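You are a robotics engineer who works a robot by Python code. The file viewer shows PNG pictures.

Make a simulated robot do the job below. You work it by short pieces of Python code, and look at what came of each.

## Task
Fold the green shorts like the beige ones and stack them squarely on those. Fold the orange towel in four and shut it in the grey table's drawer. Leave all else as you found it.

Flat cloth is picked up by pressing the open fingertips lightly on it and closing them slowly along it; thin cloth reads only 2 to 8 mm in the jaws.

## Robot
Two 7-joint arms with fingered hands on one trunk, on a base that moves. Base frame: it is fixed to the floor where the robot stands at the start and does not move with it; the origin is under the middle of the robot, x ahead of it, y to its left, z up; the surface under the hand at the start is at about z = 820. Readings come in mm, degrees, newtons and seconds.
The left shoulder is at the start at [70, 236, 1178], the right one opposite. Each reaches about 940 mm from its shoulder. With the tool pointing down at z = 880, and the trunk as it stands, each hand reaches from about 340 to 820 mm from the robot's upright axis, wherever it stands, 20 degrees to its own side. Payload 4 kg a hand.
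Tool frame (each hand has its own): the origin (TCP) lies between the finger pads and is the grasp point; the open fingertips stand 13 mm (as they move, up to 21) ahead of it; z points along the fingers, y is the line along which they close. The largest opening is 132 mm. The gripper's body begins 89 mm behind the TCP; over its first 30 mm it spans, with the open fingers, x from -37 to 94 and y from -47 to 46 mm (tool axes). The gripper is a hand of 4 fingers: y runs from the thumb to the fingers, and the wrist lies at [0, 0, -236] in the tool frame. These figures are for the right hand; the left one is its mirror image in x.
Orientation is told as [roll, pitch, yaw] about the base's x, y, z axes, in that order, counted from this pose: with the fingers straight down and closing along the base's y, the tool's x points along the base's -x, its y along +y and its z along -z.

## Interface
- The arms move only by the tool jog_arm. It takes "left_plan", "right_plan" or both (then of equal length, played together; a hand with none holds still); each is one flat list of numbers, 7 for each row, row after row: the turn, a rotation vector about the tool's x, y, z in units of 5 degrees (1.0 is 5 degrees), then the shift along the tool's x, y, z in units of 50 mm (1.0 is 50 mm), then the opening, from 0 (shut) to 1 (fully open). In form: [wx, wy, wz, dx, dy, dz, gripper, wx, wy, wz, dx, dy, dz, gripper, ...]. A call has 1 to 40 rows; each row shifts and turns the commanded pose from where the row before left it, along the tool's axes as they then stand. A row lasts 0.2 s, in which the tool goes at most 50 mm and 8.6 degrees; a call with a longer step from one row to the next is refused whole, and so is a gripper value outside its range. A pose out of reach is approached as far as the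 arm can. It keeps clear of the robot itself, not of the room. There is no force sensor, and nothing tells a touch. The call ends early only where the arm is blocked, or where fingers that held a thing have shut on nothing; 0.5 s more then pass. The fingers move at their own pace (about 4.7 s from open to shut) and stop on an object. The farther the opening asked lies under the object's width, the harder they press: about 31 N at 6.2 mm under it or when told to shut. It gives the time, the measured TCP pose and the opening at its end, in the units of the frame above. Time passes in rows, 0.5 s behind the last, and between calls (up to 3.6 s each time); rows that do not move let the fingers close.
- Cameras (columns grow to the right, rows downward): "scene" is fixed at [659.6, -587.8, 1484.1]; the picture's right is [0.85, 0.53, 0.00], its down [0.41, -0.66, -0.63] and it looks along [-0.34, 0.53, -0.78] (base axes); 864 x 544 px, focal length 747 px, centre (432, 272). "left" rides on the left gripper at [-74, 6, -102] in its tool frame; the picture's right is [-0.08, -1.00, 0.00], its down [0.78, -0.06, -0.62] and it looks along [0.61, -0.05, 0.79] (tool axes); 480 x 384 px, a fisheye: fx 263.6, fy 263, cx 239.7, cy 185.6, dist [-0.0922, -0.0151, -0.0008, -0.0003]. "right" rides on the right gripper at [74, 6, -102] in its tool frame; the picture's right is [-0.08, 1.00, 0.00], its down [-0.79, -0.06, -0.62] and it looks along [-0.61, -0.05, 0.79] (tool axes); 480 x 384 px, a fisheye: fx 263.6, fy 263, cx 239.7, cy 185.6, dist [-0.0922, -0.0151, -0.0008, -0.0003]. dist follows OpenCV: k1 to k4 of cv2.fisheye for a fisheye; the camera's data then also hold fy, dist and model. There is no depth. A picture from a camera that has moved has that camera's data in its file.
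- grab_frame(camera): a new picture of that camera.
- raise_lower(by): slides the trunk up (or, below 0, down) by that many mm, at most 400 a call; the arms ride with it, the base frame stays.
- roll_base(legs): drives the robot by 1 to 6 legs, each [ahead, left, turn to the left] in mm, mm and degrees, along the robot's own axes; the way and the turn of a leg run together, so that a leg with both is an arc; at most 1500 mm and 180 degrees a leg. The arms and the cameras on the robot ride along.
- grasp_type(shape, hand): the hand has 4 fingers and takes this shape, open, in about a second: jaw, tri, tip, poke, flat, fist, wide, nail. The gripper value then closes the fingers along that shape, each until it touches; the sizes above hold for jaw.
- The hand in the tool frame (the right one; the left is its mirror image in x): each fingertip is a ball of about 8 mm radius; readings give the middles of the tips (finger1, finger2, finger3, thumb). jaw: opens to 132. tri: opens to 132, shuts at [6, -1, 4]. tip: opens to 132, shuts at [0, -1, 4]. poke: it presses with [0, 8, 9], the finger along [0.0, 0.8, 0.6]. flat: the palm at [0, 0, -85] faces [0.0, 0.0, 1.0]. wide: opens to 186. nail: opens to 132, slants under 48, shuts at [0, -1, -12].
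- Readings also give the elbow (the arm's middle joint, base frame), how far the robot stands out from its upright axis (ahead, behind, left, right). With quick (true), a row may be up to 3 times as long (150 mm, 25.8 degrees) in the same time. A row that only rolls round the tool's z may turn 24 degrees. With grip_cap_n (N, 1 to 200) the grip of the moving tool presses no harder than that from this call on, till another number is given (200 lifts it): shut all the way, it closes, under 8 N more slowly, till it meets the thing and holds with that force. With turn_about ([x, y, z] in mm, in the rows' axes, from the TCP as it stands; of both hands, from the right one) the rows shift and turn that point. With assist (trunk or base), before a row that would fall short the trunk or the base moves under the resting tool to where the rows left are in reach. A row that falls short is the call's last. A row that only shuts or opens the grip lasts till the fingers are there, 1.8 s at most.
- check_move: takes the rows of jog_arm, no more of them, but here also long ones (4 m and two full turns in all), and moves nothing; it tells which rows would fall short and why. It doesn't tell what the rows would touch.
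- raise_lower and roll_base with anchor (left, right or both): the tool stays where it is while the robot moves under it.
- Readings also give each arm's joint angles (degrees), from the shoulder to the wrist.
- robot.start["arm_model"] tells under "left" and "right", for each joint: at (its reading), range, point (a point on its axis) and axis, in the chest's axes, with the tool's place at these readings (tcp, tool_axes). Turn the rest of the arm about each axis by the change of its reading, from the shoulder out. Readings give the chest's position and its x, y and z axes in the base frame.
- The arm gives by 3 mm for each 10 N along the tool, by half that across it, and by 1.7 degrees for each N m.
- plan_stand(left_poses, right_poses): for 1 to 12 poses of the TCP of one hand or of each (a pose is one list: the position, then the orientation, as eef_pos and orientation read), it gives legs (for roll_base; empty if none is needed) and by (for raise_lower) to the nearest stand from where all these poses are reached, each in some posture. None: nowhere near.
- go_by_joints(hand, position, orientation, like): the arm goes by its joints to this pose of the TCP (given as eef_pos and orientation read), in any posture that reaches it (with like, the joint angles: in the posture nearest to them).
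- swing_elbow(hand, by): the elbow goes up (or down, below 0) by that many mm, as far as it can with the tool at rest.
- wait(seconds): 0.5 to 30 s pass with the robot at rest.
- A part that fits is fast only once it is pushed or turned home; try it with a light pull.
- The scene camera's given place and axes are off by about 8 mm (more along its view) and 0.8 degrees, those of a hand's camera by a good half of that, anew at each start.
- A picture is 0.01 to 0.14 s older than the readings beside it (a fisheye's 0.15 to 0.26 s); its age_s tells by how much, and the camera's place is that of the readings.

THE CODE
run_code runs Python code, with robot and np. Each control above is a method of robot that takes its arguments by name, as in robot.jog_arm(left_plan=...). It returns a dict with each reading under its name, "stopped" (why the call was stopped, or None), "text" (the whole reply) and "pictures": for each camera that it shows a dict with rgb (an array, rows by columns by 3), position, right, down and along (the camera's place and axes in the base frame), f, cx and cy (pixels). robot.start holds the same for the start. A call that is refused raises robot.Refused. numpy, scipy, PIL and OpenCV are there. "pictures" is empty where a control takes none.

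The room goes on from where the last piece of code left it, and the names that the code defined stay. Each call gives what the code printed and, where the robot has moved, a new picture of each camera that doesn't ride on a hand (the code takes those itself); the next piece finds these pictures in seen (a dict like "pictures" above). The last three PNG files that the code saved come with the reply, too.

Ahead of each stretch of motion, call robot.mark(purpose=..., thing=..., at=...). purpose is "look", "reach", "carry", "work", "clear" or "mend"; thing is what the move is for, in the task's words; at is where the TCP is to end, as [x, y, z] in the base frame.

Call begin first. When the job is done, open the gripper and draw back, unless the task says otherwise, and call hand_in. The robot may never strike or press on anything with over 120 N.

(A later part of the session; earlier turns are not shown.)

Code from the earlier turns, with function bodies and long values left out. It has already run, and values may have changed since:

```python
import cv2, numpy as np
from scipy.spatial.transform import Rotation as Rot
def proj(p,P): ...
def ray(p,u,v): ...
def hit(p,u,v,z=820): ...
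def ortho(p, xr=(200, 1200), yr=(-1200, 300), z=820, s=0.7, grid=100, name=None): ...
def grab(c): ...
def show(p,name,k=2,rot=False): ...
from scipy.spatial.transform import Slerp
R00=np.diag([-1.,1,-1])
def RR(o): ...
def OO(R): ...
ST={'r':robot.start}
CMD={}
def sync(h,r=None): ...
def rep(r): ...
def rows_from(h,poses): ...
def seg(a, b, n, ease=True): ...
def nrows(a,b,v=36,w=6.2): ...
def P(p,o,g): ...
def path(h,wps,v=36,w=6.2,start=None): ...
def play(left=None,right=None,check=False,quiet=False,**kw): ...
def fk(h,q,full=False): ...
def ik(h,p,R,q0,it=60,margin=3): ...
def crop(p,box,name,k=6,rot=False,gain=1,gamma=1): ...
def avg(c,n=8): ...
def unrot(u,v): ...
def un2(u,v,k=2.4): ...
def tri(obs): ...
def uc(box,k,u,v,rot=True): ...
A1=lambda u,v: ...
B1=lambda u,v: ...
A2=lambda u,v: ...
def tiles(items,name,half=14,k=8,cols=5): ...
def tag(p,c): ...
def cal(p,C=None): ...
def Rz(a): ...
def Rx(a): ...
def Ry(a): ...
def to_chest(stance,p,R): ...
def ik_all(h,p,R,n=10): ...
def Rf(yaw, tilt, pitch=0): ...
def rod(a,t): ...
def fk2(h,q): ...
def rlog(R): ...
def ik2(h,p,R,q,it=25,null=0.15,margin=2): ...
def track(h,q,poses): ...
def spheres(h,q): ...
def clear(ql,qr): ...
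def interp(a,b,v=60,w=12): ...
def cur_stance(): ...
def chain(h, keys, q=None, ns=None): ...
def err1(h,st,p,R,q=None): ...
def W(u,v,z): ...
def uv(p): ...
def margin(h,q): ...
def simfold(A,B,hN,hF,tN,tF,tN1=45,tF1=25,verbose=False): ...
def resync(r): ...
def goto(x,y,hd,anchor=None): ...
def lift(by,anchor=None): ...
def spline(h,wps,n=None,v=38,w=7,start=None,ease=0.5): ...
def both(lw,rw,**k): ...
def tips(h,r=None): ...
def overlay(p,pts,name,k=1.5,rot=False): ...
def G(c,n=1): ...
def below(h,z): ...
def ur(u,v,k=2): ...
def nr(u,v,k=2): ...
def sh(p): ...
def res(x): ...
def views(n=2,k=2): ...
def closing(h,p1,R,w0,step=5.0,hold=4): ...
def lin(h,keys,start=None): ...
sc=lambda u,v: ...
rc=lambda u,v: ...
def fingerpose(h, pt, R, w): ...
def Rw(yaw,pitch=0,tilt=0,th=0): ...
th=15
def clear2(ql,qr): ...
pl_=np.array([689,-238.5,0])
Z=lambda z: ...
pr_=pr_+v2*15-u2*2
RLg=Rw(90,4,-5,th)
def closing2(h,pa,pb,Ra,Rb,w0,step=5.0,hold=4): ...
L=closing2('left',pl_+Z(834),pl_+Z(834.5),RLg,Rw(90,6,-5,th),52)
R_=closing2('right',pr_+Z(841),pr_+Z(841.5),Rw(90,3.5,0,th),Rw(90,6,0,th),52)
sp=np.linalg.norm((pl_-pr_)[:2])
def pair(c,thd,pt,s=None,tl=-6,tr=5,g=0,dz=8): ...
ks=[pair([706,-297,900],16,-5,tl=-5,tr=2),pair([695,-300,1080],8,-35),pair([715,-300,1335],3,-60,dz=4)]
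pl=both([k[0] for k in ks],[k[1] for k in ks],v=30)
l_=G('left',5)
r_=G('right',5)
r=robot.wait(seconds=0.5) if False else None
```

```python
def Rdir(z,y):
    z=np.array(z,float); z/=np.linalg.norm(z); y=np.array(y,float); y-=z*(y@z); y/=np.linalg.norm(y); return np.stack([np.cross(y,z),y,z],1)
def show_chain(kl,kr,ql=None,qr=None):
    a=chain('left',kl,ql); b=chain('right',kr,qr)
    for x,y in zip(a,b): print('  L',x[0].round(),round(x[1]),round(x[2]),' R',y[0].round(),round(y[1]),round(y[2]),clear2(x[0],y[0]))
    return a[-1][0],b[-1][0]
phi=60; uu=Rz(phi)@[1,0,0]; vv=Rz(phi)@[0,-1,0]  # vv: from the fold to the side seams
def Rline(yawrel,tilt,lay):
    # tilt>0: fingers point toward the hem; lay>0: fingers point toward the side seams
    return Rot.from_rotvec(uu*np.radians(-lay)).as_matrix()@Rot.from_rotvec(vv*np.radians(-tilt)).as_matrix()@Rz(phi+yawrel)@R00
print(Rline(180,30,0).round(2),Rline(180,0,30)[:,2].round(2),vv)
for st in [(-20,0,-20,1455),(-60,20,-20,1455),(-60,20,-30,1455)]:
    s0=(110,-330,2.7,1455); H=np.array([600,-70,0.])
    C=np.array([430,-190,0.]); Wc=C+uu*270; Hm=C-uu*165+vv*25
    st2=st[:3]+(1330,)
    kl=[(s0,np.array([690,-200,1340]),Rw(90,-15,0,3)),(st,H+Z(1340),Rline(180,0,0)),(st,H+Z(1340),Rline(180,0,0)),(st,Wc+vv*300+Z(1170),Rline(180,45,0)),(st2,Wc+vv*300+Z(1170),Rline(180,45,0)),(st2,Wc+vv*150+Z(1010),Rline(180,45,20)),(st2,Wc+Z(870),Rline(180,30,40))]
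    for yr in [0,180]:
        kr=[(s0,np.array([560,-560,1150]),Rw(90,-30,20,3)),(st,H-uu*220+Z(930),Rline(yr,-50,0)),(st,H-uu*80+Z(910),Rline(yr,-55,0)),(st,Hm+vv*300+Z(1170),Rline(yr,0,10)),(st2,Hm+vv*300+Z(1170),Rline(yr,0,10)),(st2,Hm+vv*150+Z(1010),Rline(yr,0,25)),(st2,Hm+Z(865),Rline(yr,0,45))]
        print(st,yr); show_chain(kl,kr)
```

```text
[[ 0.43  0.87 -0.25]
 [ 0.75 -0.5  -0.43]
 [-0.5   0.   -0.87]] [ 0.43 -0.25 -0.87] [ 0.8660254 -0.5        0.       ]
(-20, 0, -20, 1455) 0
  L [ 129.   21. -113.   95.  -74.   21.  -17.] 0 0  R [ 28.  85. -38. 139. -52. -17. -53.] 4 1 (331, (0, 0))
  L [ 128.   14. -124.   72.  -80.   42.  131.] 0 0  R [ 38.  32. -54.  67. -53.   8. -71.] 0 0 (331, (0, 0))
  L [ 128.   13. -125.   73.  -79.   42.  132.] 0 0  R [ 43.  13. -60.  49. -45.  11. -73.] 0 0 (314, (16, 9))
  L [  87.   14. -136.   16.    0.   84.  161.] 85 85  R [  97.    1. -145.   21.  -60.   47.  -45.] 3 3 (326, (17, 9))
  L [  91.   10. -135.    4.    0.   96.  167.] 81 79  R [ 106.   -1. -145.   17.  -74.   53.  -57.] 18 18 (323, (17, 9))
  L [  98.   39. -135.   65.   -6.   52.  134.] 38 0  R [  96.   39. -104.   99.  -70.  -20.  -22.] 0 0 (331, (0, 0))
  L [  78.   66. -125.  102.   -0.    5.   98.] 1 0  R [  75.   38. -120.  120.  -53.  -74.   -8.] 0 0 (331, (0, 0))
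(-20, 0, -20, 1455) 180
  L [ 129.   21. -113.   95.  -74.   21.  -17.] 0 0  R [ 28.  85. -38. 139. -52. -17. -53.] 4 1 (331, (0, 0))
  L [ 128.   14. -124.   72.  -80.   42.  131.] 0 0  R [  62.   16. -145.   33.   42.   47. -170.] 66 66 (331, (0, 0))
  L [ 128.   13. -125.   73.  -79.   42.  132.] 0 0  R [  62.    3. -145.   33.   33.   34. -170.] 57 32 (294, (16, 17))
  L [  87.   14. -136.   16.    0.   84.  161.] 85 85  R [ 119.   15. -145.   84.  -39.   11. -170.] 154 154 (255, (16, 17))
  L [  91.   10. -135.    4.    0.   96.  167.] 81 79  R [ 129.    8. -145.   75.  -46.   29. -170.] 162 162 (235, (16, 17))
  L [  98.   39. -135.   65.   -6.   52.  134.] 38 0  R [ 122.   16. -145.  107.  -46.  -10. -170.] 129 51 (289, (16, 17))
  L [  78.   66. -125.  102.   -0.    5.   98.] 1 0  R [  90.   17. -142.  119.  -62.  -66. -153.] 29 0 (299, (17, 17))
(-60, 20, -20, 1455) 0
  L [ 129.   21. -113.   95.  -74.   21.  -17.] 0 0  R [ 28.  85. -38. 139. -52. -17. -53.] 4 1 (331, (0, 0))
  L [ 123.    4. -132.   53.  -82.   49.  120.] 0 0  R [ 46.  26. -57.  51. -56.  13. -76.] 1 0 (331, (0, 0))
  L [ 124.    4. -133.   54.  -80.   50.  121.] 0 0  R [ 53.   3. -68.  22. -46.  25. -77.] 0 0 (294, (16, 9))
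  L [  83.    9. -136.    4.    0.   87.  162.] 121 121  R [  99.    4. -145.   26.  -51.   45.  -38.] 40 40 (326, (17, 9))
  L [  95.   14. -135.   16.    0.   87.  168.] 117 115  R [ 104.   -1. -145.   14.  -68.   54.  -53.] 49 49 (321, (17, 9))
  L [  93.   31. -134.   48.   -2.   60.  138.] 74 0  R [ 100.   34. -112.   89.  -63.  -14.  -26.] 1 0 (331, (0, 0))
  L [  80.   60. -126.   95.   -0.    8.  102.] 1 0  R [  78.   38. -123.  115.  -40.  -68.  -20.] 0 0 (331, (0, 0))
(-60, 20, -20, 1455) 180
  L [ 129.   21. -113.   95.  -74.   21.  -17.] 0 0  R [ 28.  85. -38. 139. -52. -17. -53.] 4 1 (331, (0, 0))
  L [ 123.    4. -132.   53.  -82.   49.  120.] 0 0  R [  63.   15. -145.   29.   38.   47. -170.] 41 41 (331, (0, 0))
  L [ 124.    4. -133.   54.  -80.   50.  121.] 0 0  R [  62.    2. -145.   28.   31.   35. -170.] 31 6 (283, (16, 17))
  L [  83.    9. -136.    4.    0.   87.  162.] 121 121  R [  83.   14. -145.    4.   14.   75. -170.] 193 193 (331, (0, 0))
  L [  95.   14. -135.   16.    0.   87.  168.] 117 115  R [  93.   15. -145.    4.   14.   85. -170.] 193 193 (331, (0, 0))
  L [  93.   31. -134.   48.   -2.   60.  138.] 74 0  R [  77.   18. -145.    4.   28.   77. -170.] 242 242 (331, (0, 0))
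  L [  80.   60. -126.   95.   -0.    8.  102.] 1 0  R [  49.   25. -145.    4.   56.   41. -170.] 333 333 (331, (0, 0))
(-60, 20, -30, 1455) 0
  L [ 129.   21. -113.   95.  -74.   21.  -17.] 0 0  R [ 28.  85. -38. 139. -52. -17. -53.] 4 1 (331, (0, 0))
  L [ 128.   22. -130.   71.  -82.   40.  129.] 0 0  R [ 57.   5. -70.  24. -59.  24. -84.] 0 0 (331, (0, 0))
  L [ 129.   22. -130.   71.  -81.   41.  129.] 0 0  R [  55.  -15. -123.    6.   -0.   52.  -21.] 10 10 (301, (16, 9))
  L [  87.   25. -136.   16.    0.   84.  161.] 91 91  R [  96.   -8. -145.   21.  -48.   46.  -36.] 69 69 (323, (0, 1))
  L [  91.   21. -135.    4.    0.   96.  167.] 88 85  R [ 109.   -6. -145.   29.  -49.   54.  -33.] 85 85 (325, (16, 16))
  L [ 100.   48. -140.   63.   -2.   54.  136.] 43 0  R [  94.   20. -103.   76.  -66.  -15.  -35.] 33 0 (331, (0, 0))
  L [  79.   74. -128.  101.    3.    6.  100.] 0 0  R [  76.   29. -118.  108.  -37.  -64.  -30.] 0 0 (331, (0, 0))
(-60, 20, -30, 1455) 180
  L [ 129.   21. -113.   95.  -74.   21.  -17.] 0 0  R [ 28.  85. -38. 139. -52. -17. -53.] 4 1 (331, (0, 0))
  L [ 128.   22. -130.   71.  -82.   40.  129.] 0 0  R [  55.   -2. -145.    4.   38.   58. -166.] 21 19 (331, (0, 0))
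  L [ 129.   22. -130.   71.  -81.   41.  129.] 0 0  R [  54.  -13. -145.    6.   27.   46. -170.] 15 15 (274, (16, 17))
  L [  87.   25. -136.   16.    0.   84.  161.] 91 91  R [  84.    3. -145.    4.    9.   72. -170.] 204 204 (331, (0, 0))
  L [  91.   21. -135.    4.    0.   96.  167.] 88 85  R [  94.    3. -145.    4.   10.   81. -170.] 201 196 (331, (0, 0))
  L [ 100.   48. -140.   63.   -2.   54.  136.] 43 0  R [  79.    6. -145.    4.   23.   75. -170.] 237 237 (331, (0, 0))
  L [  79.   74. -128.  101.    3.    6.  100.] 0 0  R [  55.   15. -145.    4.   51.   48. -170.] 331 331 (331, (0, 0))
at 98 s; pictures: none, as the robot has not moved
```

```python
robot.mark(purpose='mend',thing='hang the green shorts from the waist centre',at=[600,-70,1340])
p,R,g=CMD['right']
R_=lin('right',[((p+[0,-5,0],R,0.35),7)])
R_+=spline('right',[P(p+[-70,-70,-10],Rw(90,-55,10,3),1),P([560,-560,1130],Rw(80,-25,20,3),1)],start=R_[-1])
r=play(right=R_,check=True)
if 'fall short' not in r['text']:
    r=play(right=R_); l_,r_=views(2)
```

```text
every row is in reach
right fingertips at the last pose, as now bent (base frame): [[562.0, -582.0, 1122.0], [547.0, -557.0, 1119.0], [558.0, -539.0, 1136.0], [560.0, -561.0, 1131.0]]
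t 102.9 stopped: None
  left [711.2, -240.5, 1334.4] [-60.0, 2.7, 87.6] w 2.2 elb [378.1, 50.9, 1540.0] q [139.4, 27.0, -103.9, 119.4, -71.9, -17.5, -0.4] | cmd err [-0.6 -2.  -0.6]
  right [559.8, -560.7, 1130.6] [-23.3, -22.4, 92.0] w 131.3 elb [271.2, -897.9, 1340.8] q [132.9, 82.7, -111.2, 141.5, -68.8, 8.8, -20.5] | cmd err [-0.2 -0.7  0.6]
  base [110.7, -329.5, 2.7] chest [114.5, -330.2, 1299.1]
at 103 s; pictures: scene, v.png
```

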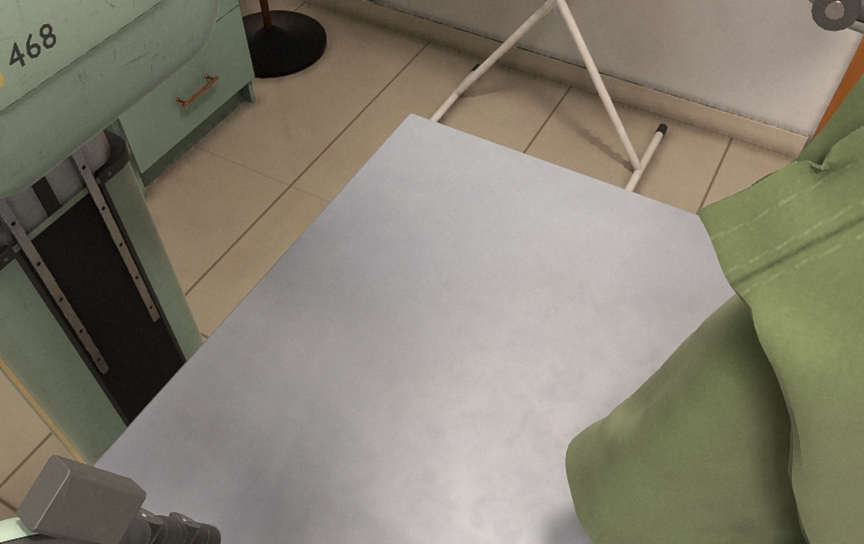

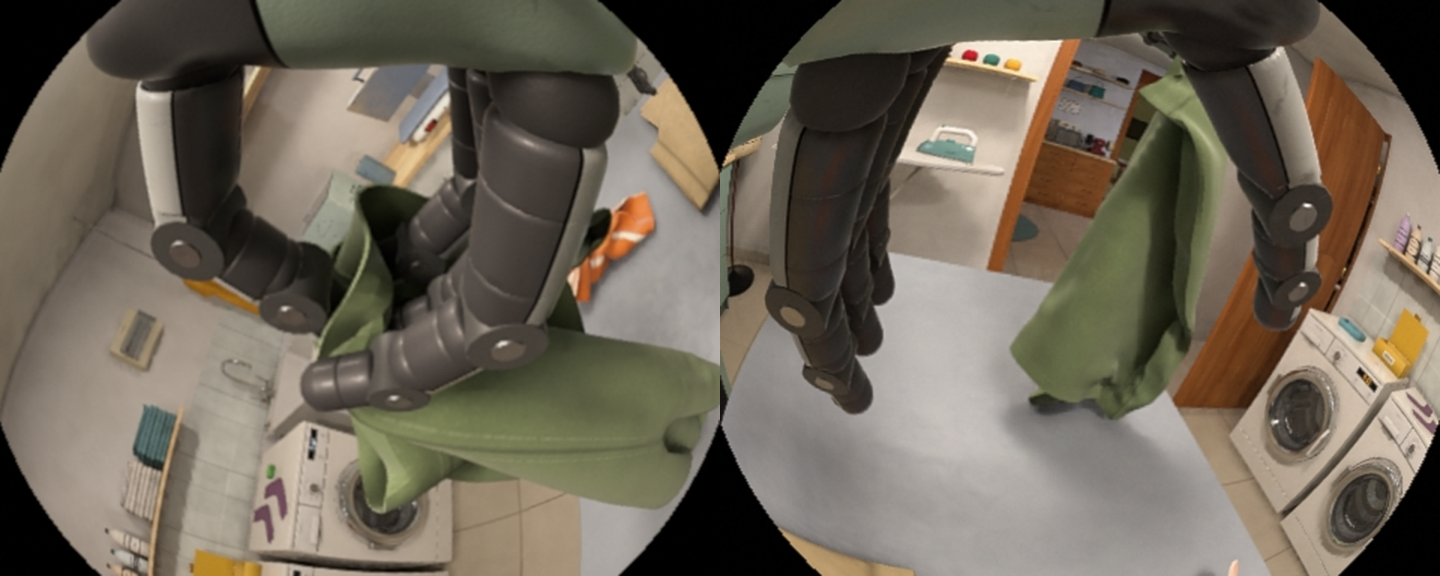

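```python
r_=G('right',8); crop(r_,(130,80,310,360),'a.png',4,True,gamma=0.7)
l_=G('left',8); crop(l_,(0,20,300,280),'b.png',3.6,True,gamma=0.8)
```

```text
at 107 s; pictures: a.png, b.png
```

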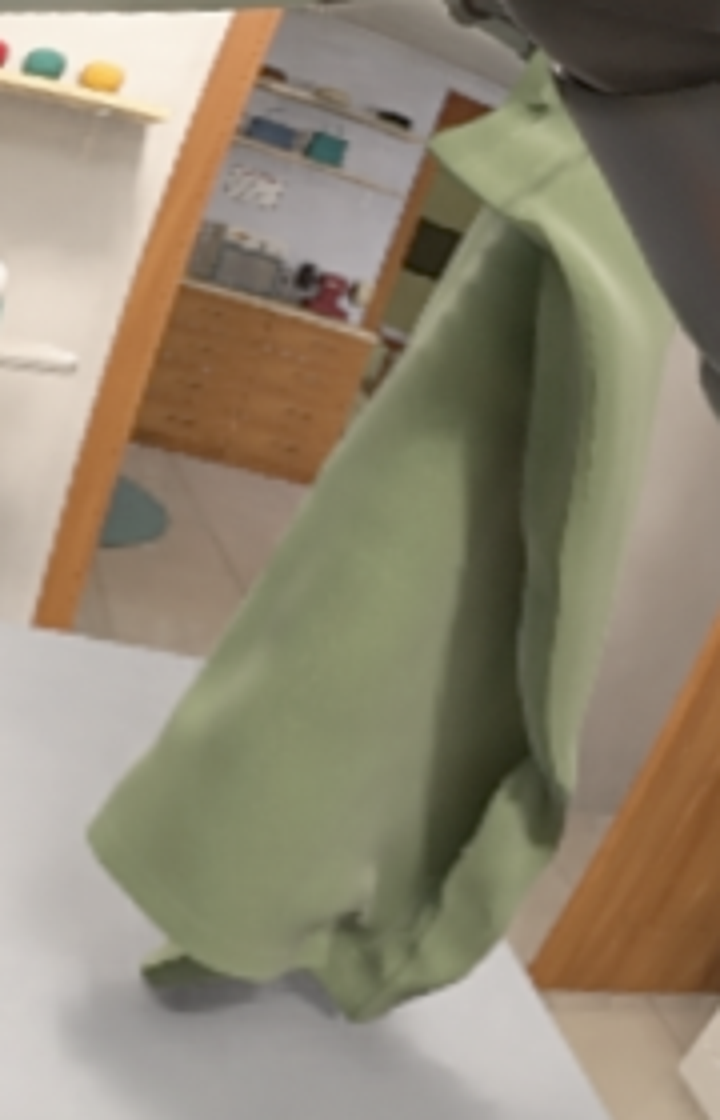

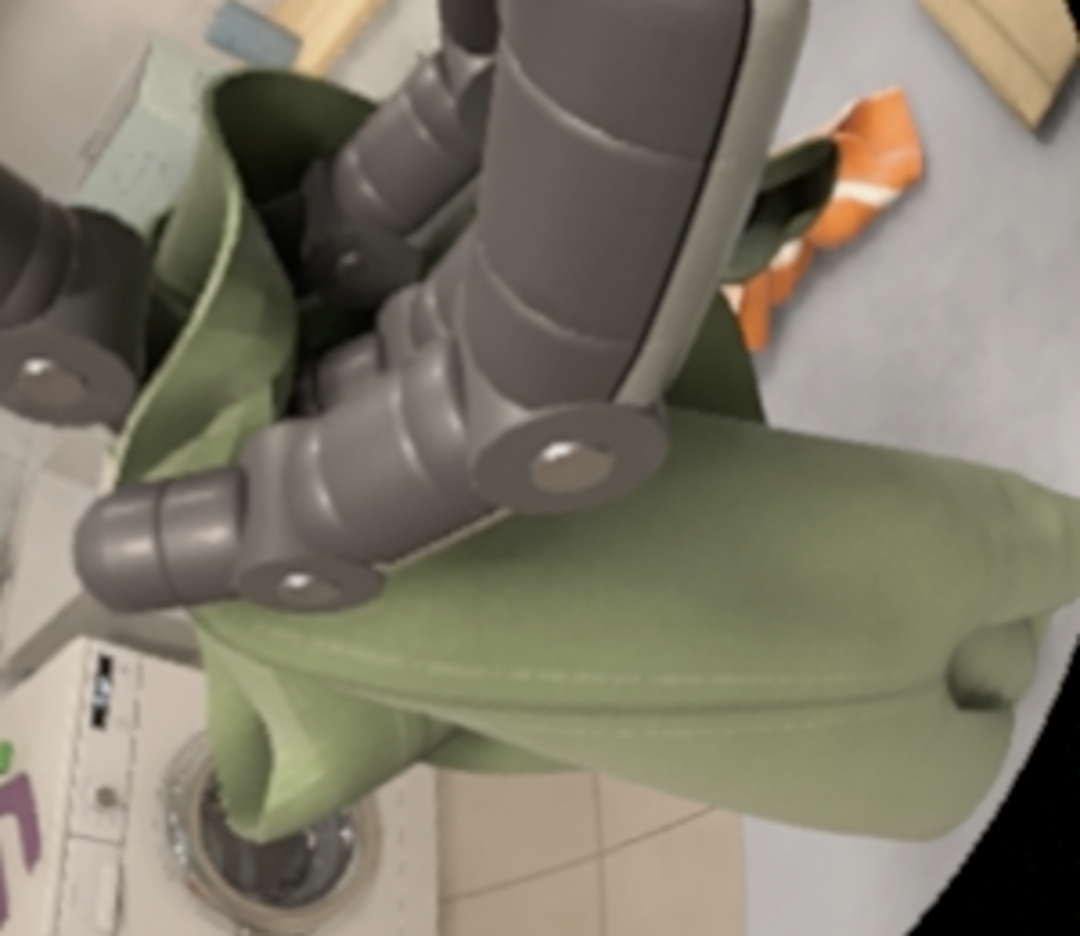

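```python
lift(155)
goto(10,0,-20)
H=np.array([610,-70,0.])
lw=[P([640,-20,1420],Rw(100,-25,0,-17),0),P(H+Z(1372),Rline(180,0,0),0)]
rw=[P(H-uu*330+Z(1020),Rline(0,-45,0),1)]
pl=both(lw,rw,w=6); print(len(pl['left']))
r=play(**pl,check=True)
```

```text
t 109.9 stopped: None
  left [711.7, -241.2, 1488.7] [-60.1, 2.9, 87.6] w 2.2 elb [377.1, 51.0, 1696.1] q [139.6, 26.9, -104.3, 119.6, -71.5, -17.7, 0.0] | cmd err [0. 0. 0.]
  right [560.9, -560.9, 1284.8] [-23.2, -22.4, 92.0] w 131.3 elb [271.1, -898.1, 1497.0] q [134.6, 82.6, -113.3, 141.5, -68.4, 8.6, -20.5] | cmd err [0. 0. 0.]
  base [110.7, -329.5, 2.7] chest [115.3, -330.5, 1454.5]
t 112.7 stopped: None
  left [594.4, -152.1, 1489.8] [-60.2, 3.0, 65.1] w 0.7 elb [397.9, 244.1, 1695.9] q [139.6, 26.9, -104.2, 119.6, -71.5, -17.6, 0.0] | cmd err [0. 0. 0.]
  right [332.6, -389.6, 1286.2] [-23.3, -22.3, 69.4] w 131.3 elb [-64.0, -590.9, 1498.1] q [134.7, 82.6, -113.2, 141.5, -68.4, 8.7, -20.5] | cmd err [0. 0. 0.]
  base [7.1, -3.3, -19.5] chest [9.7, -5.5, 1454.7]
33
every row is in reach
left fingertips at the last pose, as now bent (base frame): [[594.0, -88.0, 1373.0], [623.0, -78.0, 1366.0], [623.0, -51.0, 1369.0], [608.0, -69.0, 1372.0]]
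right fingertips at the last pose, as now bent (base frame): [[374.0, -331.0, 999.0], [382.0, -317.0, 1015.0], [391.0, -303.0, 1032.0], [512.0, -393.0, 1017.0]]
at 113 s; pictures: scene
```

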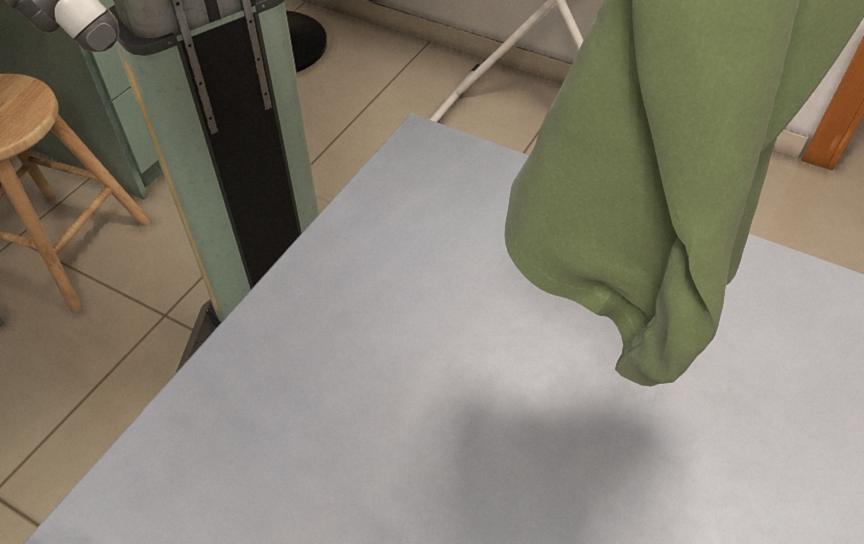

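```python
S8=G('scene',4); crop(S8,(490,170,770,400),'a.png',4,gamma=0.7)
l_=G('left',4); crop(l_,(100,40,380,280),'b.png',3.6,True,gamma=0.8)
```

```text
at 117 s; pictures: a.png, b.png
```

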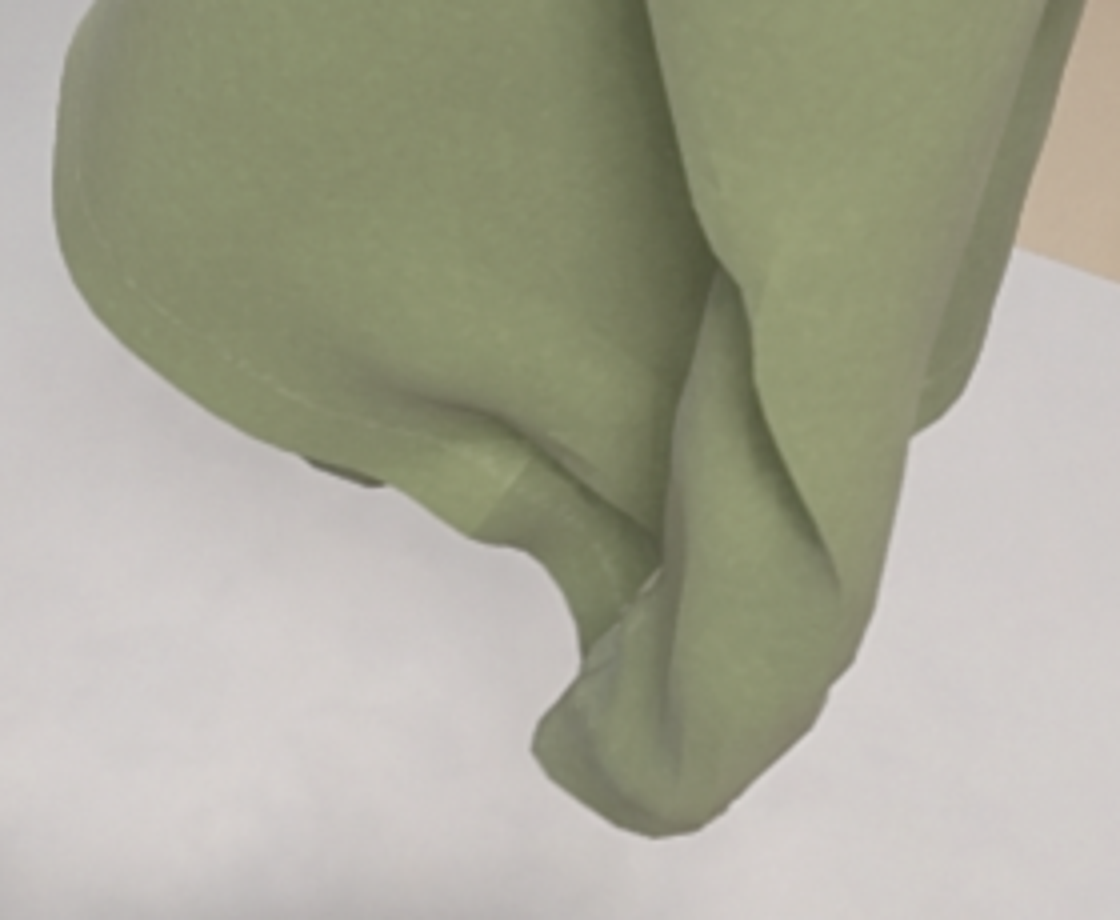

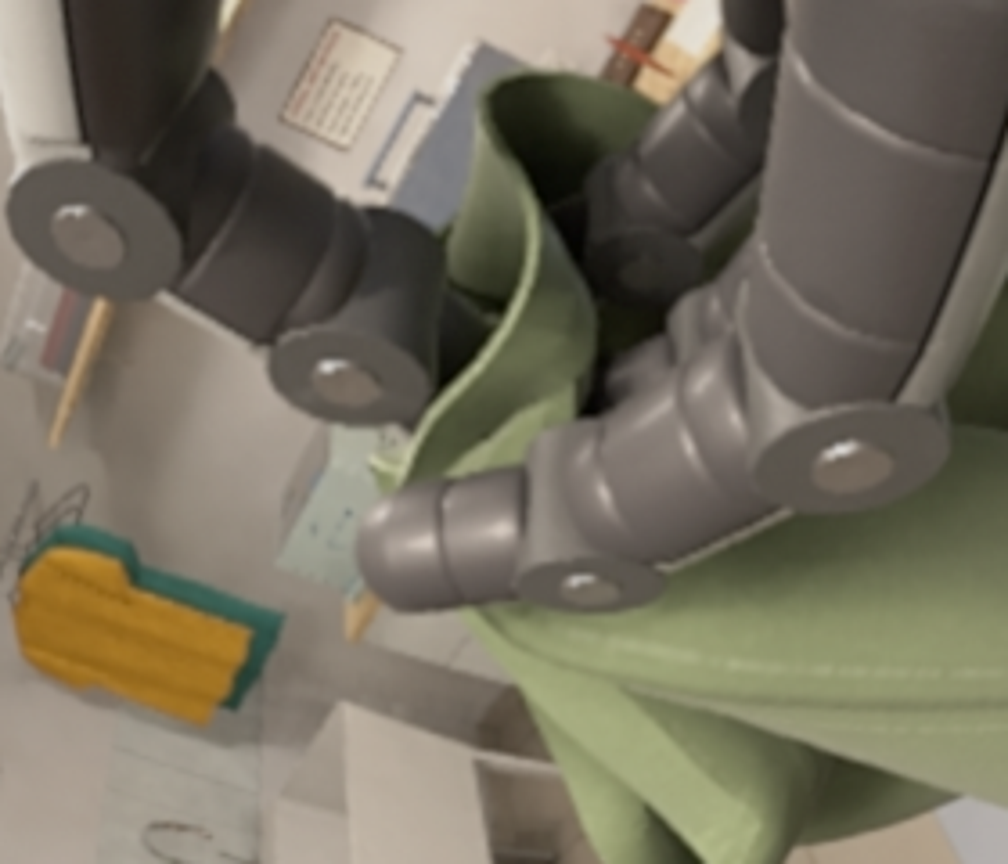

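```python
r_=G('right',6); show(r_,'a.png',2.4,True); show(l_,'b.png',2.4,True)
```

```text
at 120 s; pictures: a.png, b.png
```

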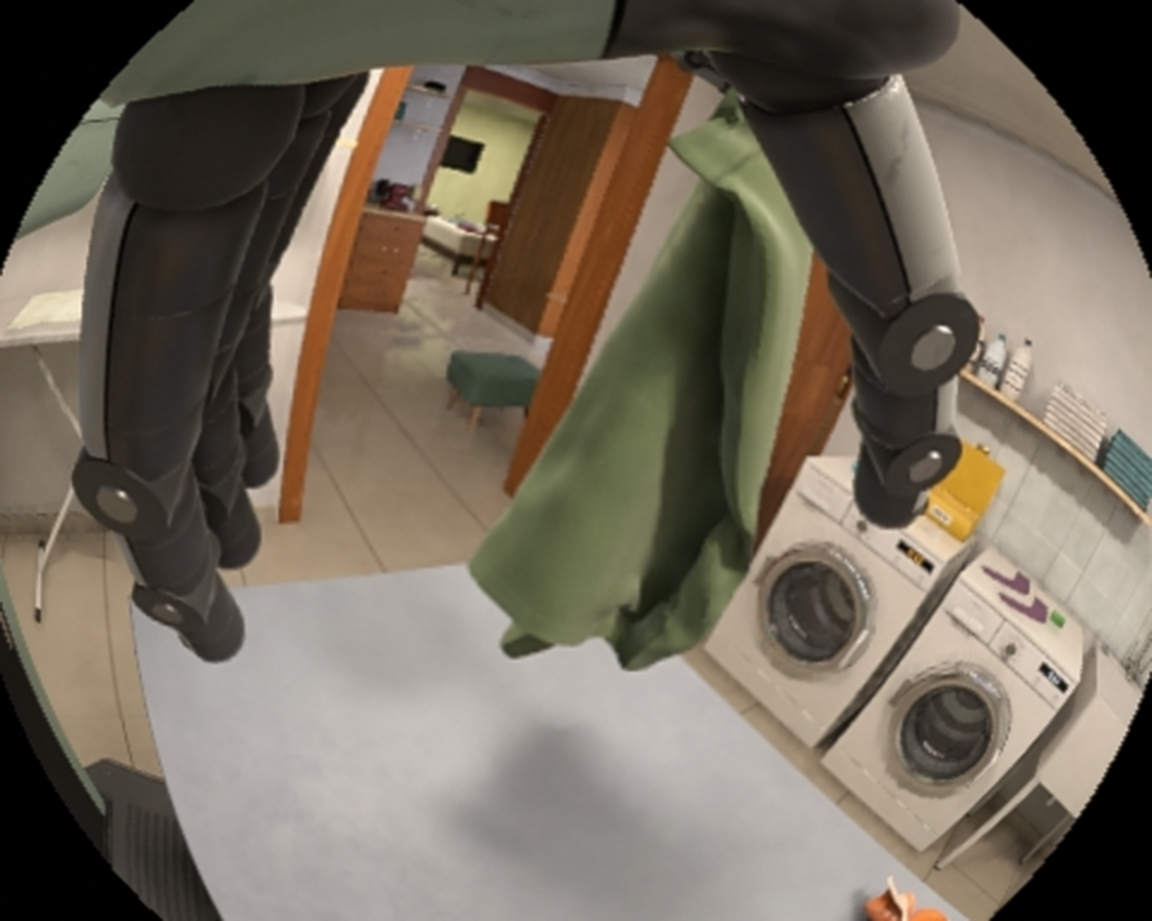

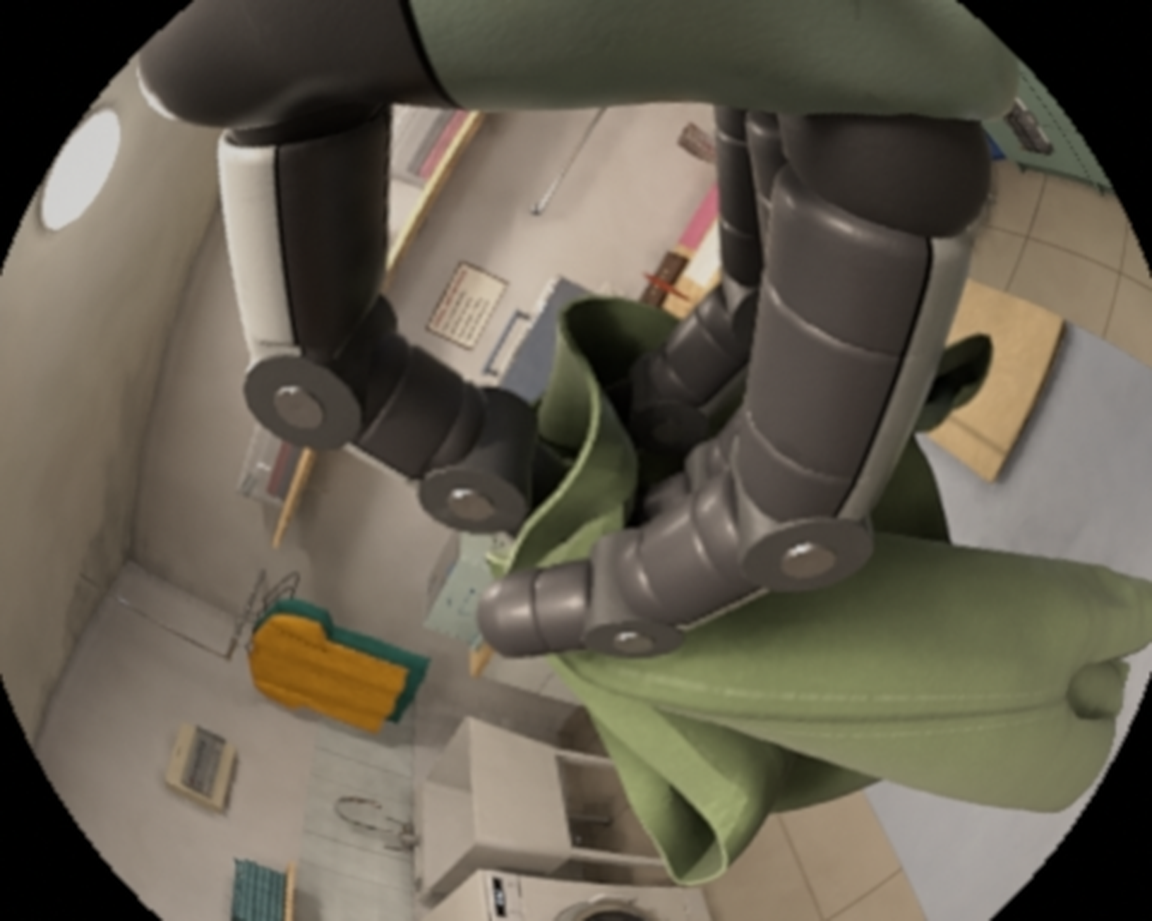

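```python
robot.mark(purpose='mend',thing='waist corner of the green shorts',at=[570,-230,1220])
lift(-165)
r_=G('right',4); S8=G('scene',3)
crop(r_,(130,230,260,360),'a.png',7,True,gamma=0.8); crop(S8,(500,0,864,260),'b.png',3,gamma=0.8)
```

```text
t 122.8 stopped: None
  left [594.1, -153.3, 1325.7] [-60.1, 2.9, 65.0] w 0.7 elb [397.8, 244.0, 1531.9] q [139.7, 26.9, -104.3, 119.5, -71.4, -17.5, -0.1] | cmd err [0. 0. 0.]
  right [332.1, -390.7, 1121.1] [-23.3, -22.3, 69.4] w 131.3 elb [-64.0, -591.1, 1331.8] q [134.0, 82.7, -112.5, 141.5, -68.6, 8.7, -20.5] | cmd err [0. 0. 0.]
  base [7.1, -3.4, -19.5] chest [9.1, -6.7, 1290.0]
at 123 s; pictures: scene, a.png, b.png
```

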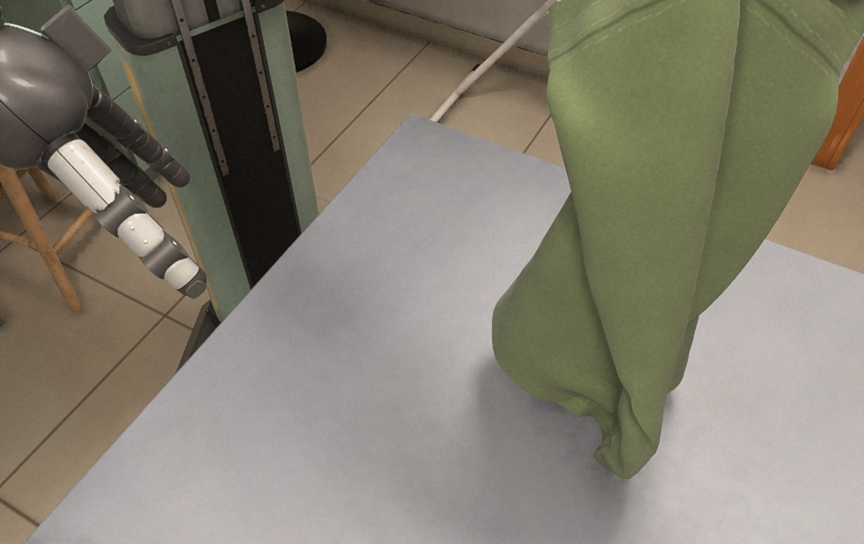

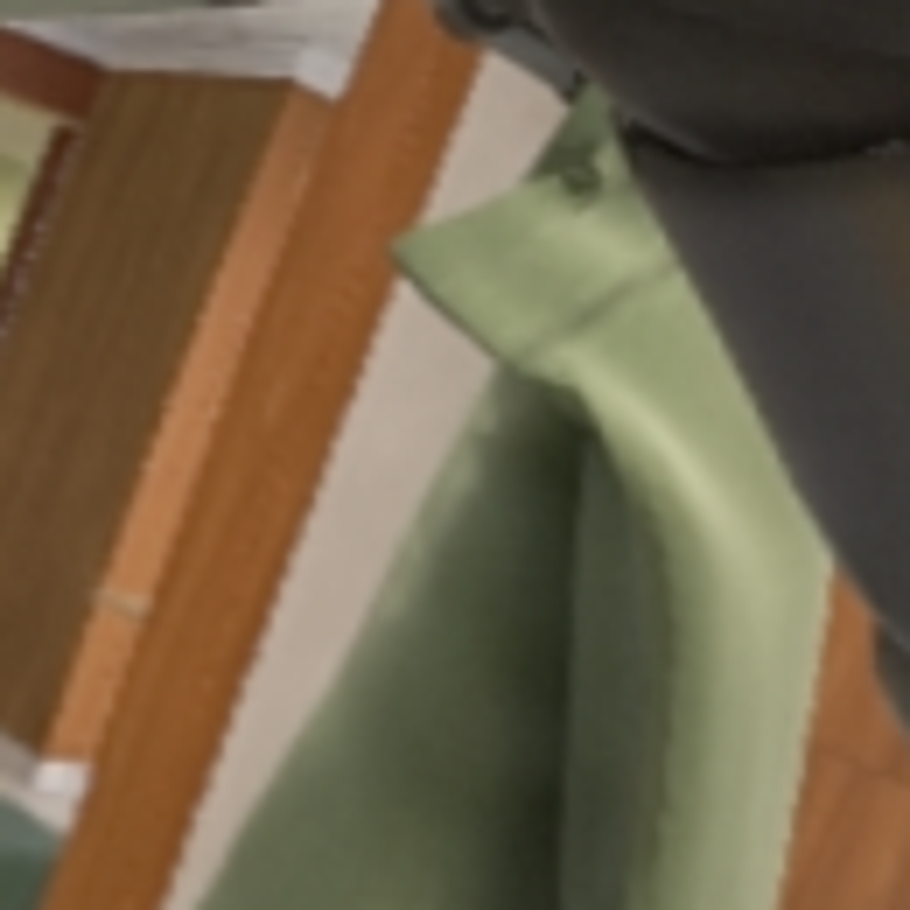

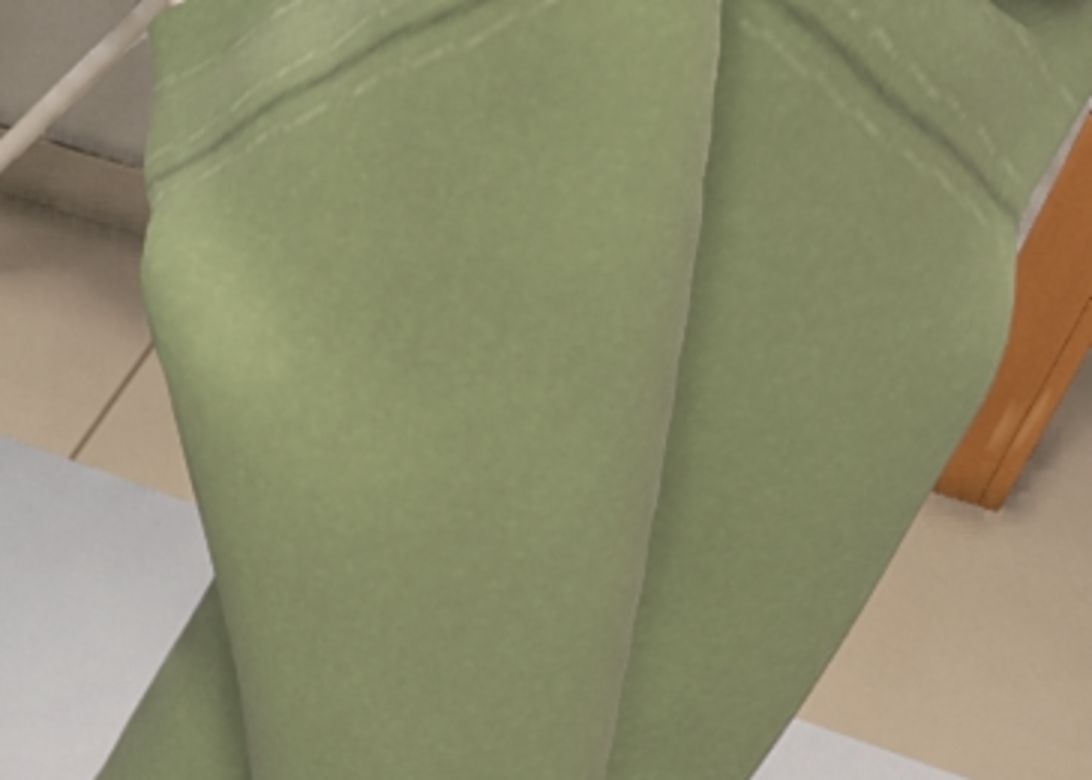

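```python
rc=lambda u,v:(r_,uc((130,230,260,360),7,u,v)); sc=lambda u,v:(S8,uc((500,0,864,260),3,u,v,False))
print('corner',tri([rc(392,248),sc(148,28)]))
print('band end',tri([rc(510,368),sc(150,184)]))
print('band on',tri([rc(680,265),sc(430,25)]))
for q in [(640,285),(600,310),(680,265)]:
    best=min(((tri([rc(*q),sc(x,y)])[1][0],x,y) for x,y in zip(np.linspace(150,480,34),np.interp(np.linspace(150,480,34),[150,280,400,480],[184,100,38,0]))))
    print(q,best,tri([rc(*q),sc(*best[1:])]))
l_=G('left',3); 
print('B corner',tri([(l_,ur(690,880,2.4)),(S8,(872,15))]),tri([(l_,ur(770,805,2.4)),sc(1020,215)]))
show(l_,'a.png',2.4,True)
```

```text
corner (array([ 498.4, -182.2, 1227. ]), [0.7, 0.7])
band end (array([ 514.8, -209.5, 1210.7]), [0.7, 0.7])
band on (array([ 561.7, -198.5, 1255.4]), [1.8, 1.8])
(640, 285) (0.0, np.float64(280.0), np.float64(100.0)) (array([ 539.3, -211.5, 1240.9]), [0.0, 0.0])
(600, 310) (0.0, np.float64(230.0), np.float64(132.30769230769232)) (array([ 530.6, -211.9, 1230.9]), [0.0, 0.0])
(680, 265) (0.0, np.float64(340.0), np.float64(69.0)) (array([ 549.5, -210.7, 1250.7]), [0.0, 0.0])
B corner (array([ 671.2, -114.8, 1245.2]), [1.1, 1.1]) (array([ 664.1, -138.4, 1216.1]), [6.7, 6.7])
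at 127 s; pictures: a.png
```

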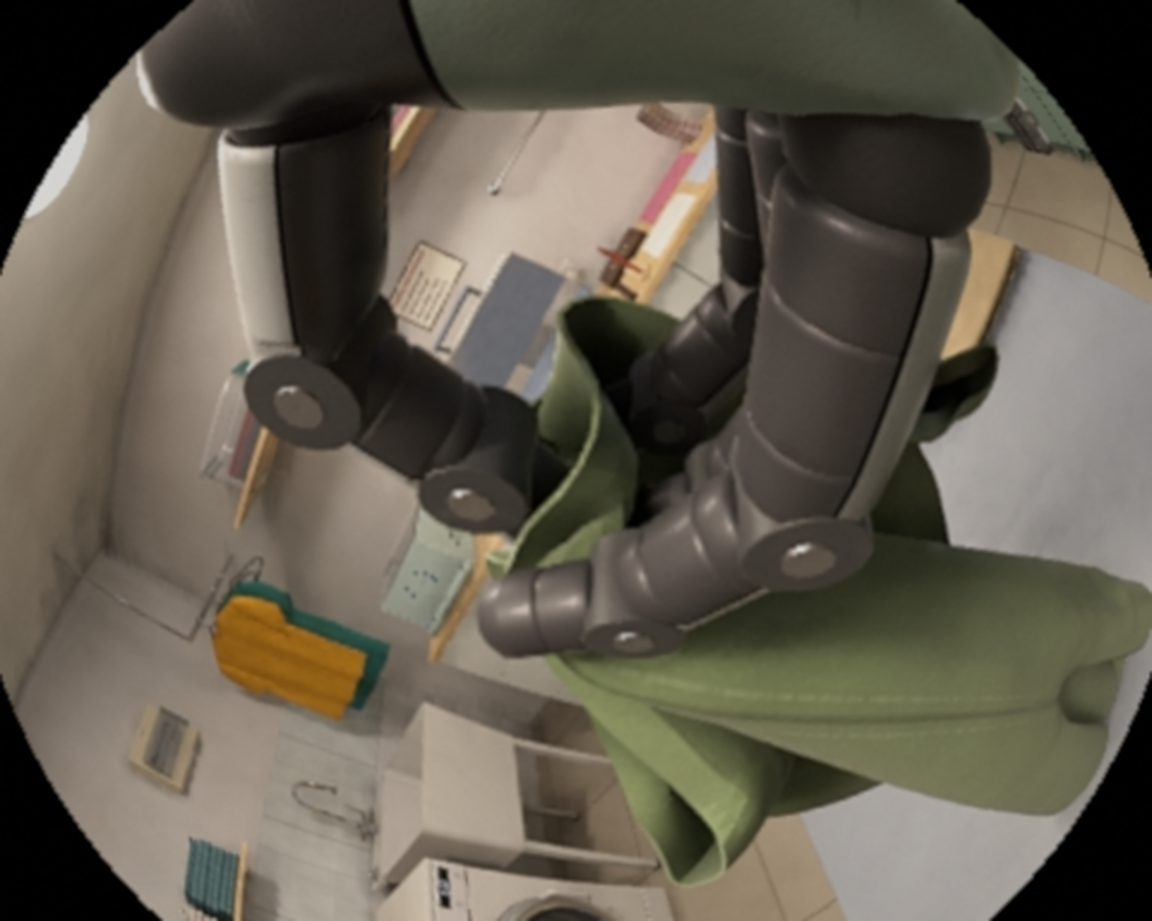

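```python
cA=np.array([498.4,-182.2,1227]); b_=np.array([.66,-.03,.75]); s_=np.array([.46,-.76,-.46]); n_=np.cross(b_,s_); n_/=np.linalg.norm(n_)
gp=cA+20*b_+18*s_
st=cur_stance(); ql=np.array(ST['r']['left_joint angles'])
res_=[]
for yaw in [-40,-25,-10,5,20]:
  for el in [-15,0,15,30]:
    d=Rz(yaw)@Ry(-el)@[1,0,0]
    for sg in [1,-1]:
        R=Rdir(d,sg*n_); ch=chain('right',[(st,gp-d*90,R),(st,gp,R)])
        if ch[0][2]<3 and ch[1][2]<3: res_.append((round(abs(np.degrees(np.arcsin(d@n_)))),yaw,el,sg,round(ch[0][1]),ch[1][0].round(),clear2(ql,ch[1][0])[0],round(margin('right',ch[0][0]))))
for x in sorted(res_,key=lambda x:x[0]): print(x)
```

```text
(1, -25, 30, 1, 99, array([  16.,    2.,  -62.,  117.,   64.,    3., -147.]), 60, 12)
(9, -10, 30, 1, 87, array([ -10.,  -14.,  -29.,  125.,    6.,    1., -155.]), 62, 7)
(18, 5, 30, 1, 75, array([  45.,   34.,  -88.,  125.,   67.,  -13., -124.]), 64, 4)
(18, 5, 30, -1, 0, array([ 40.,  34., -82., 125.,  62., -12.,  55.]), 64, 11)
(22, -25, -15, 1, 69, array([ 151.,  -17., -123.,  128.,  -78.,  -23.,  122.]), 40, 2)
(22, -25, -15, -1, 17, array([ 152.,  -17., -123.,  128.,  -78.,  -23.,  -58.]), 4, 2)
(25, 20, 30, 1, 54, array([  62.,   43., -104.,  123.,   64.,   -9., -112.]), 65, 9)
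(25, 20, 30, -1, 0, array([ 51.,  44., -89., 124.,  54.,  -6.,  66.]), 65, 14)
at 127 s; pictures: none, as the robot has not moved
```

```python
d=Rz(5)@Ry(-30)@[1,0,0]; RA=Rdir(d,-n_)
pl=spline('right',[P(gp-d*150+[-10,-60,-10],Slerp([0,1],Rot.from_matrix([CMD['right'][1],RA]))(0.75).as_matrix(),0.6),P(gp-d*75,RA,0.6)])
print(len(pl)); r=play(right=pl+[P(gp,RA,.6)],check=True)
if 'fall short' not in r['text']:
    r=play(right=pl); r_=G('right',3); S8=G('scene',2)
    Rn=RR(r['right_orientation']); tp=tips('right')
    overlay(r_,np.r_[tp+d*75,[gp],[cA]],'a.png',2.4,True); overlay(S8,np.r_[tp+d*75,[gp],[cA]],'b.png',1.3)
```

```text
28
every row is in reach
right fingertips at the last pose, as now bent (base frame): [[490.0, -227.0, 1298.0], [499.0, -245.0, 1286.0], [508.0, -262.0, 1273.0], [548.0, -146.0, 1183.0]]
t 132.9 stopped: None
  left [594.9, -153.1, 1324.9] [-60.1, 2.9, 65.0] w 0.7 elb [396.8, 243.9, 1532.0] q [139.8, 26.9, -104.4, 119.6, -71.4, -17.5, 0.0] | cmd err [ 0.8  0.2 -0.8]
  right [455.5, -202.0, 1195.8] [126.5, 32.8, -63.1] w 78.1 elb [85.0, -489.0, 1053.1] q [35.5, 39.0, -91.8, 132.1, 70.3, -2.6, 49.4] | cmd err [ 0.3  0.1 -0.4]
  base [7.1, -3.4, -19.5] chest [9.9, -6.0, 1289.4]
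at 133 s; pictures: scene, a.png, b.png
```

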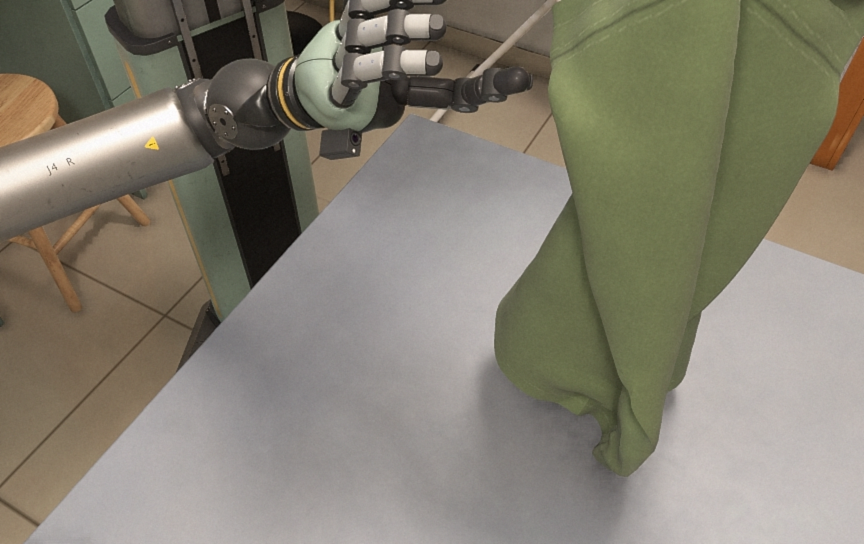

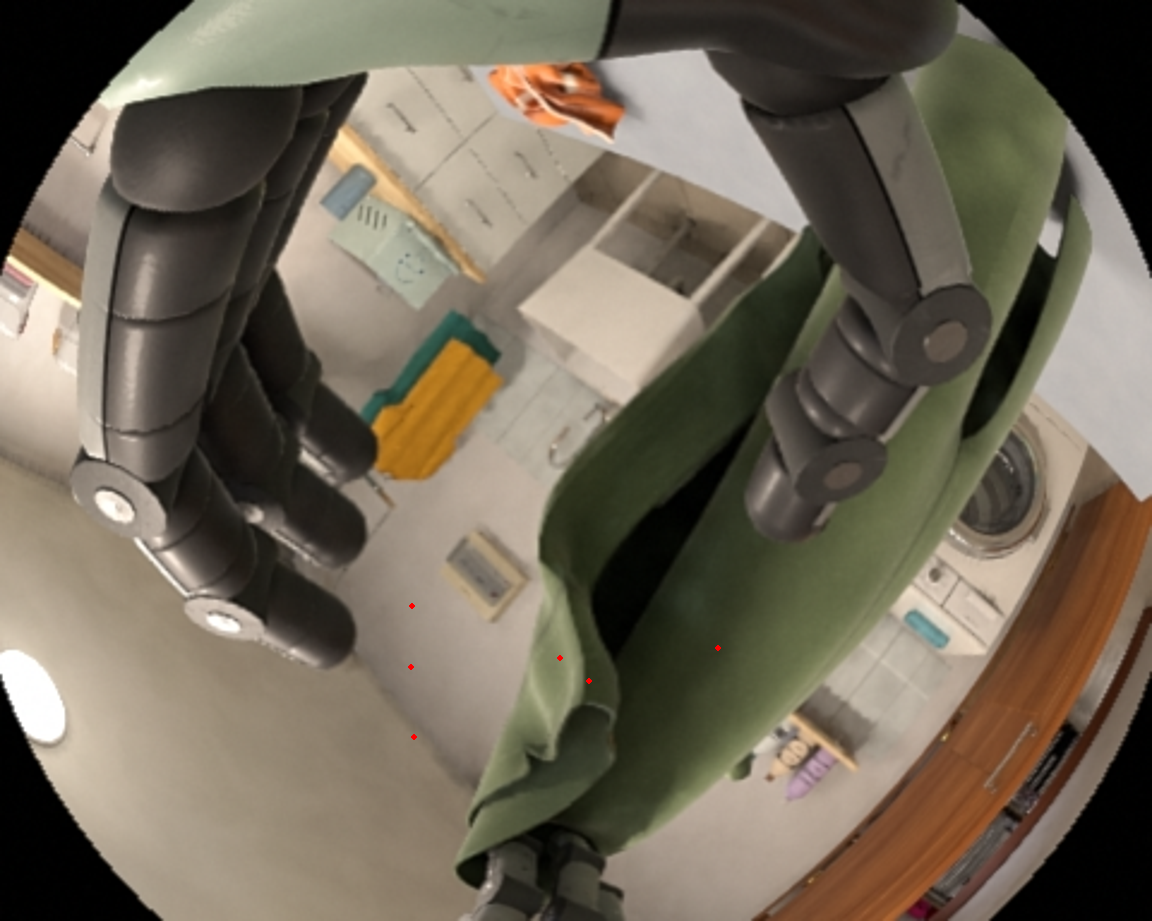

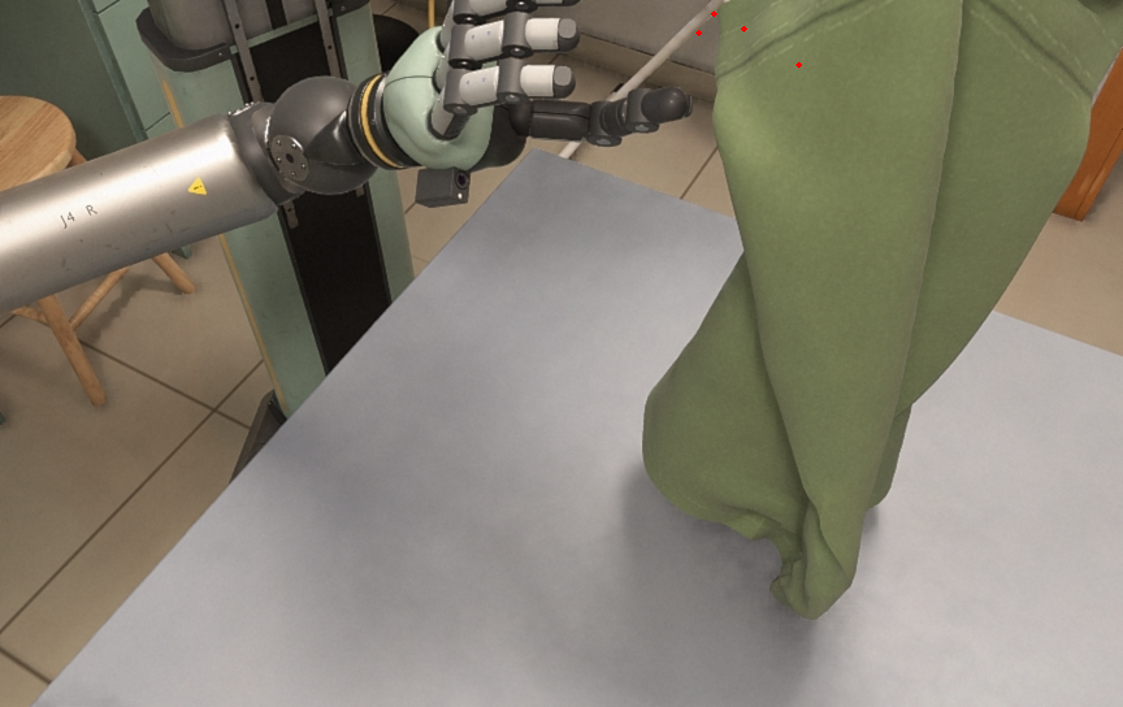

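```python
R_=lin('right',[(P(gp-d*30,RA,52/132),3),(P(gp+d*3,RA,50/132),2)])
R_+=[P(gp+d*3,RA,0)]*11
r=play(right=R_,grip_cap_n=12); print(r['right_fingertips']); l_,r_=views(2)
crop(r_,(150,20,360,260),'a.png',4,True,gamma=0.7)
```

```text
t 141.0 stopped: None
  left [595.0, -152.7, 1324.9] [-60.1, 3.0, 65.0] w 0.7 elb [396.8, 243.9, 1532.0] q [139.8, 26.9, -104.4, 119.6, -71.4, -17.5, 0.1] | cmd err [ 0.9  0.6 -0.8]
  right [522.9, -195.7, 1234.9] [126.5, 32.6, -63.1] w 0.0 elb [138.1, -478.1, 1069.0] q [43.6, 33.6, -86.0, 125.3, 65.2, -12.9, 54.8] | cmd err [ 0.4  0.6 -0.3]
  base [7.1, -3.4, -19.5] chest [10.2, -5.8, 1289.7]
[[23.5, -3.6, 2.4], [-0.4, 9.7, 7.7], [-23.0, -0.3, 2.4], [0.0, -8.8, 3.3]]
at 141 s; pictures: scene, v.png, a.png
```

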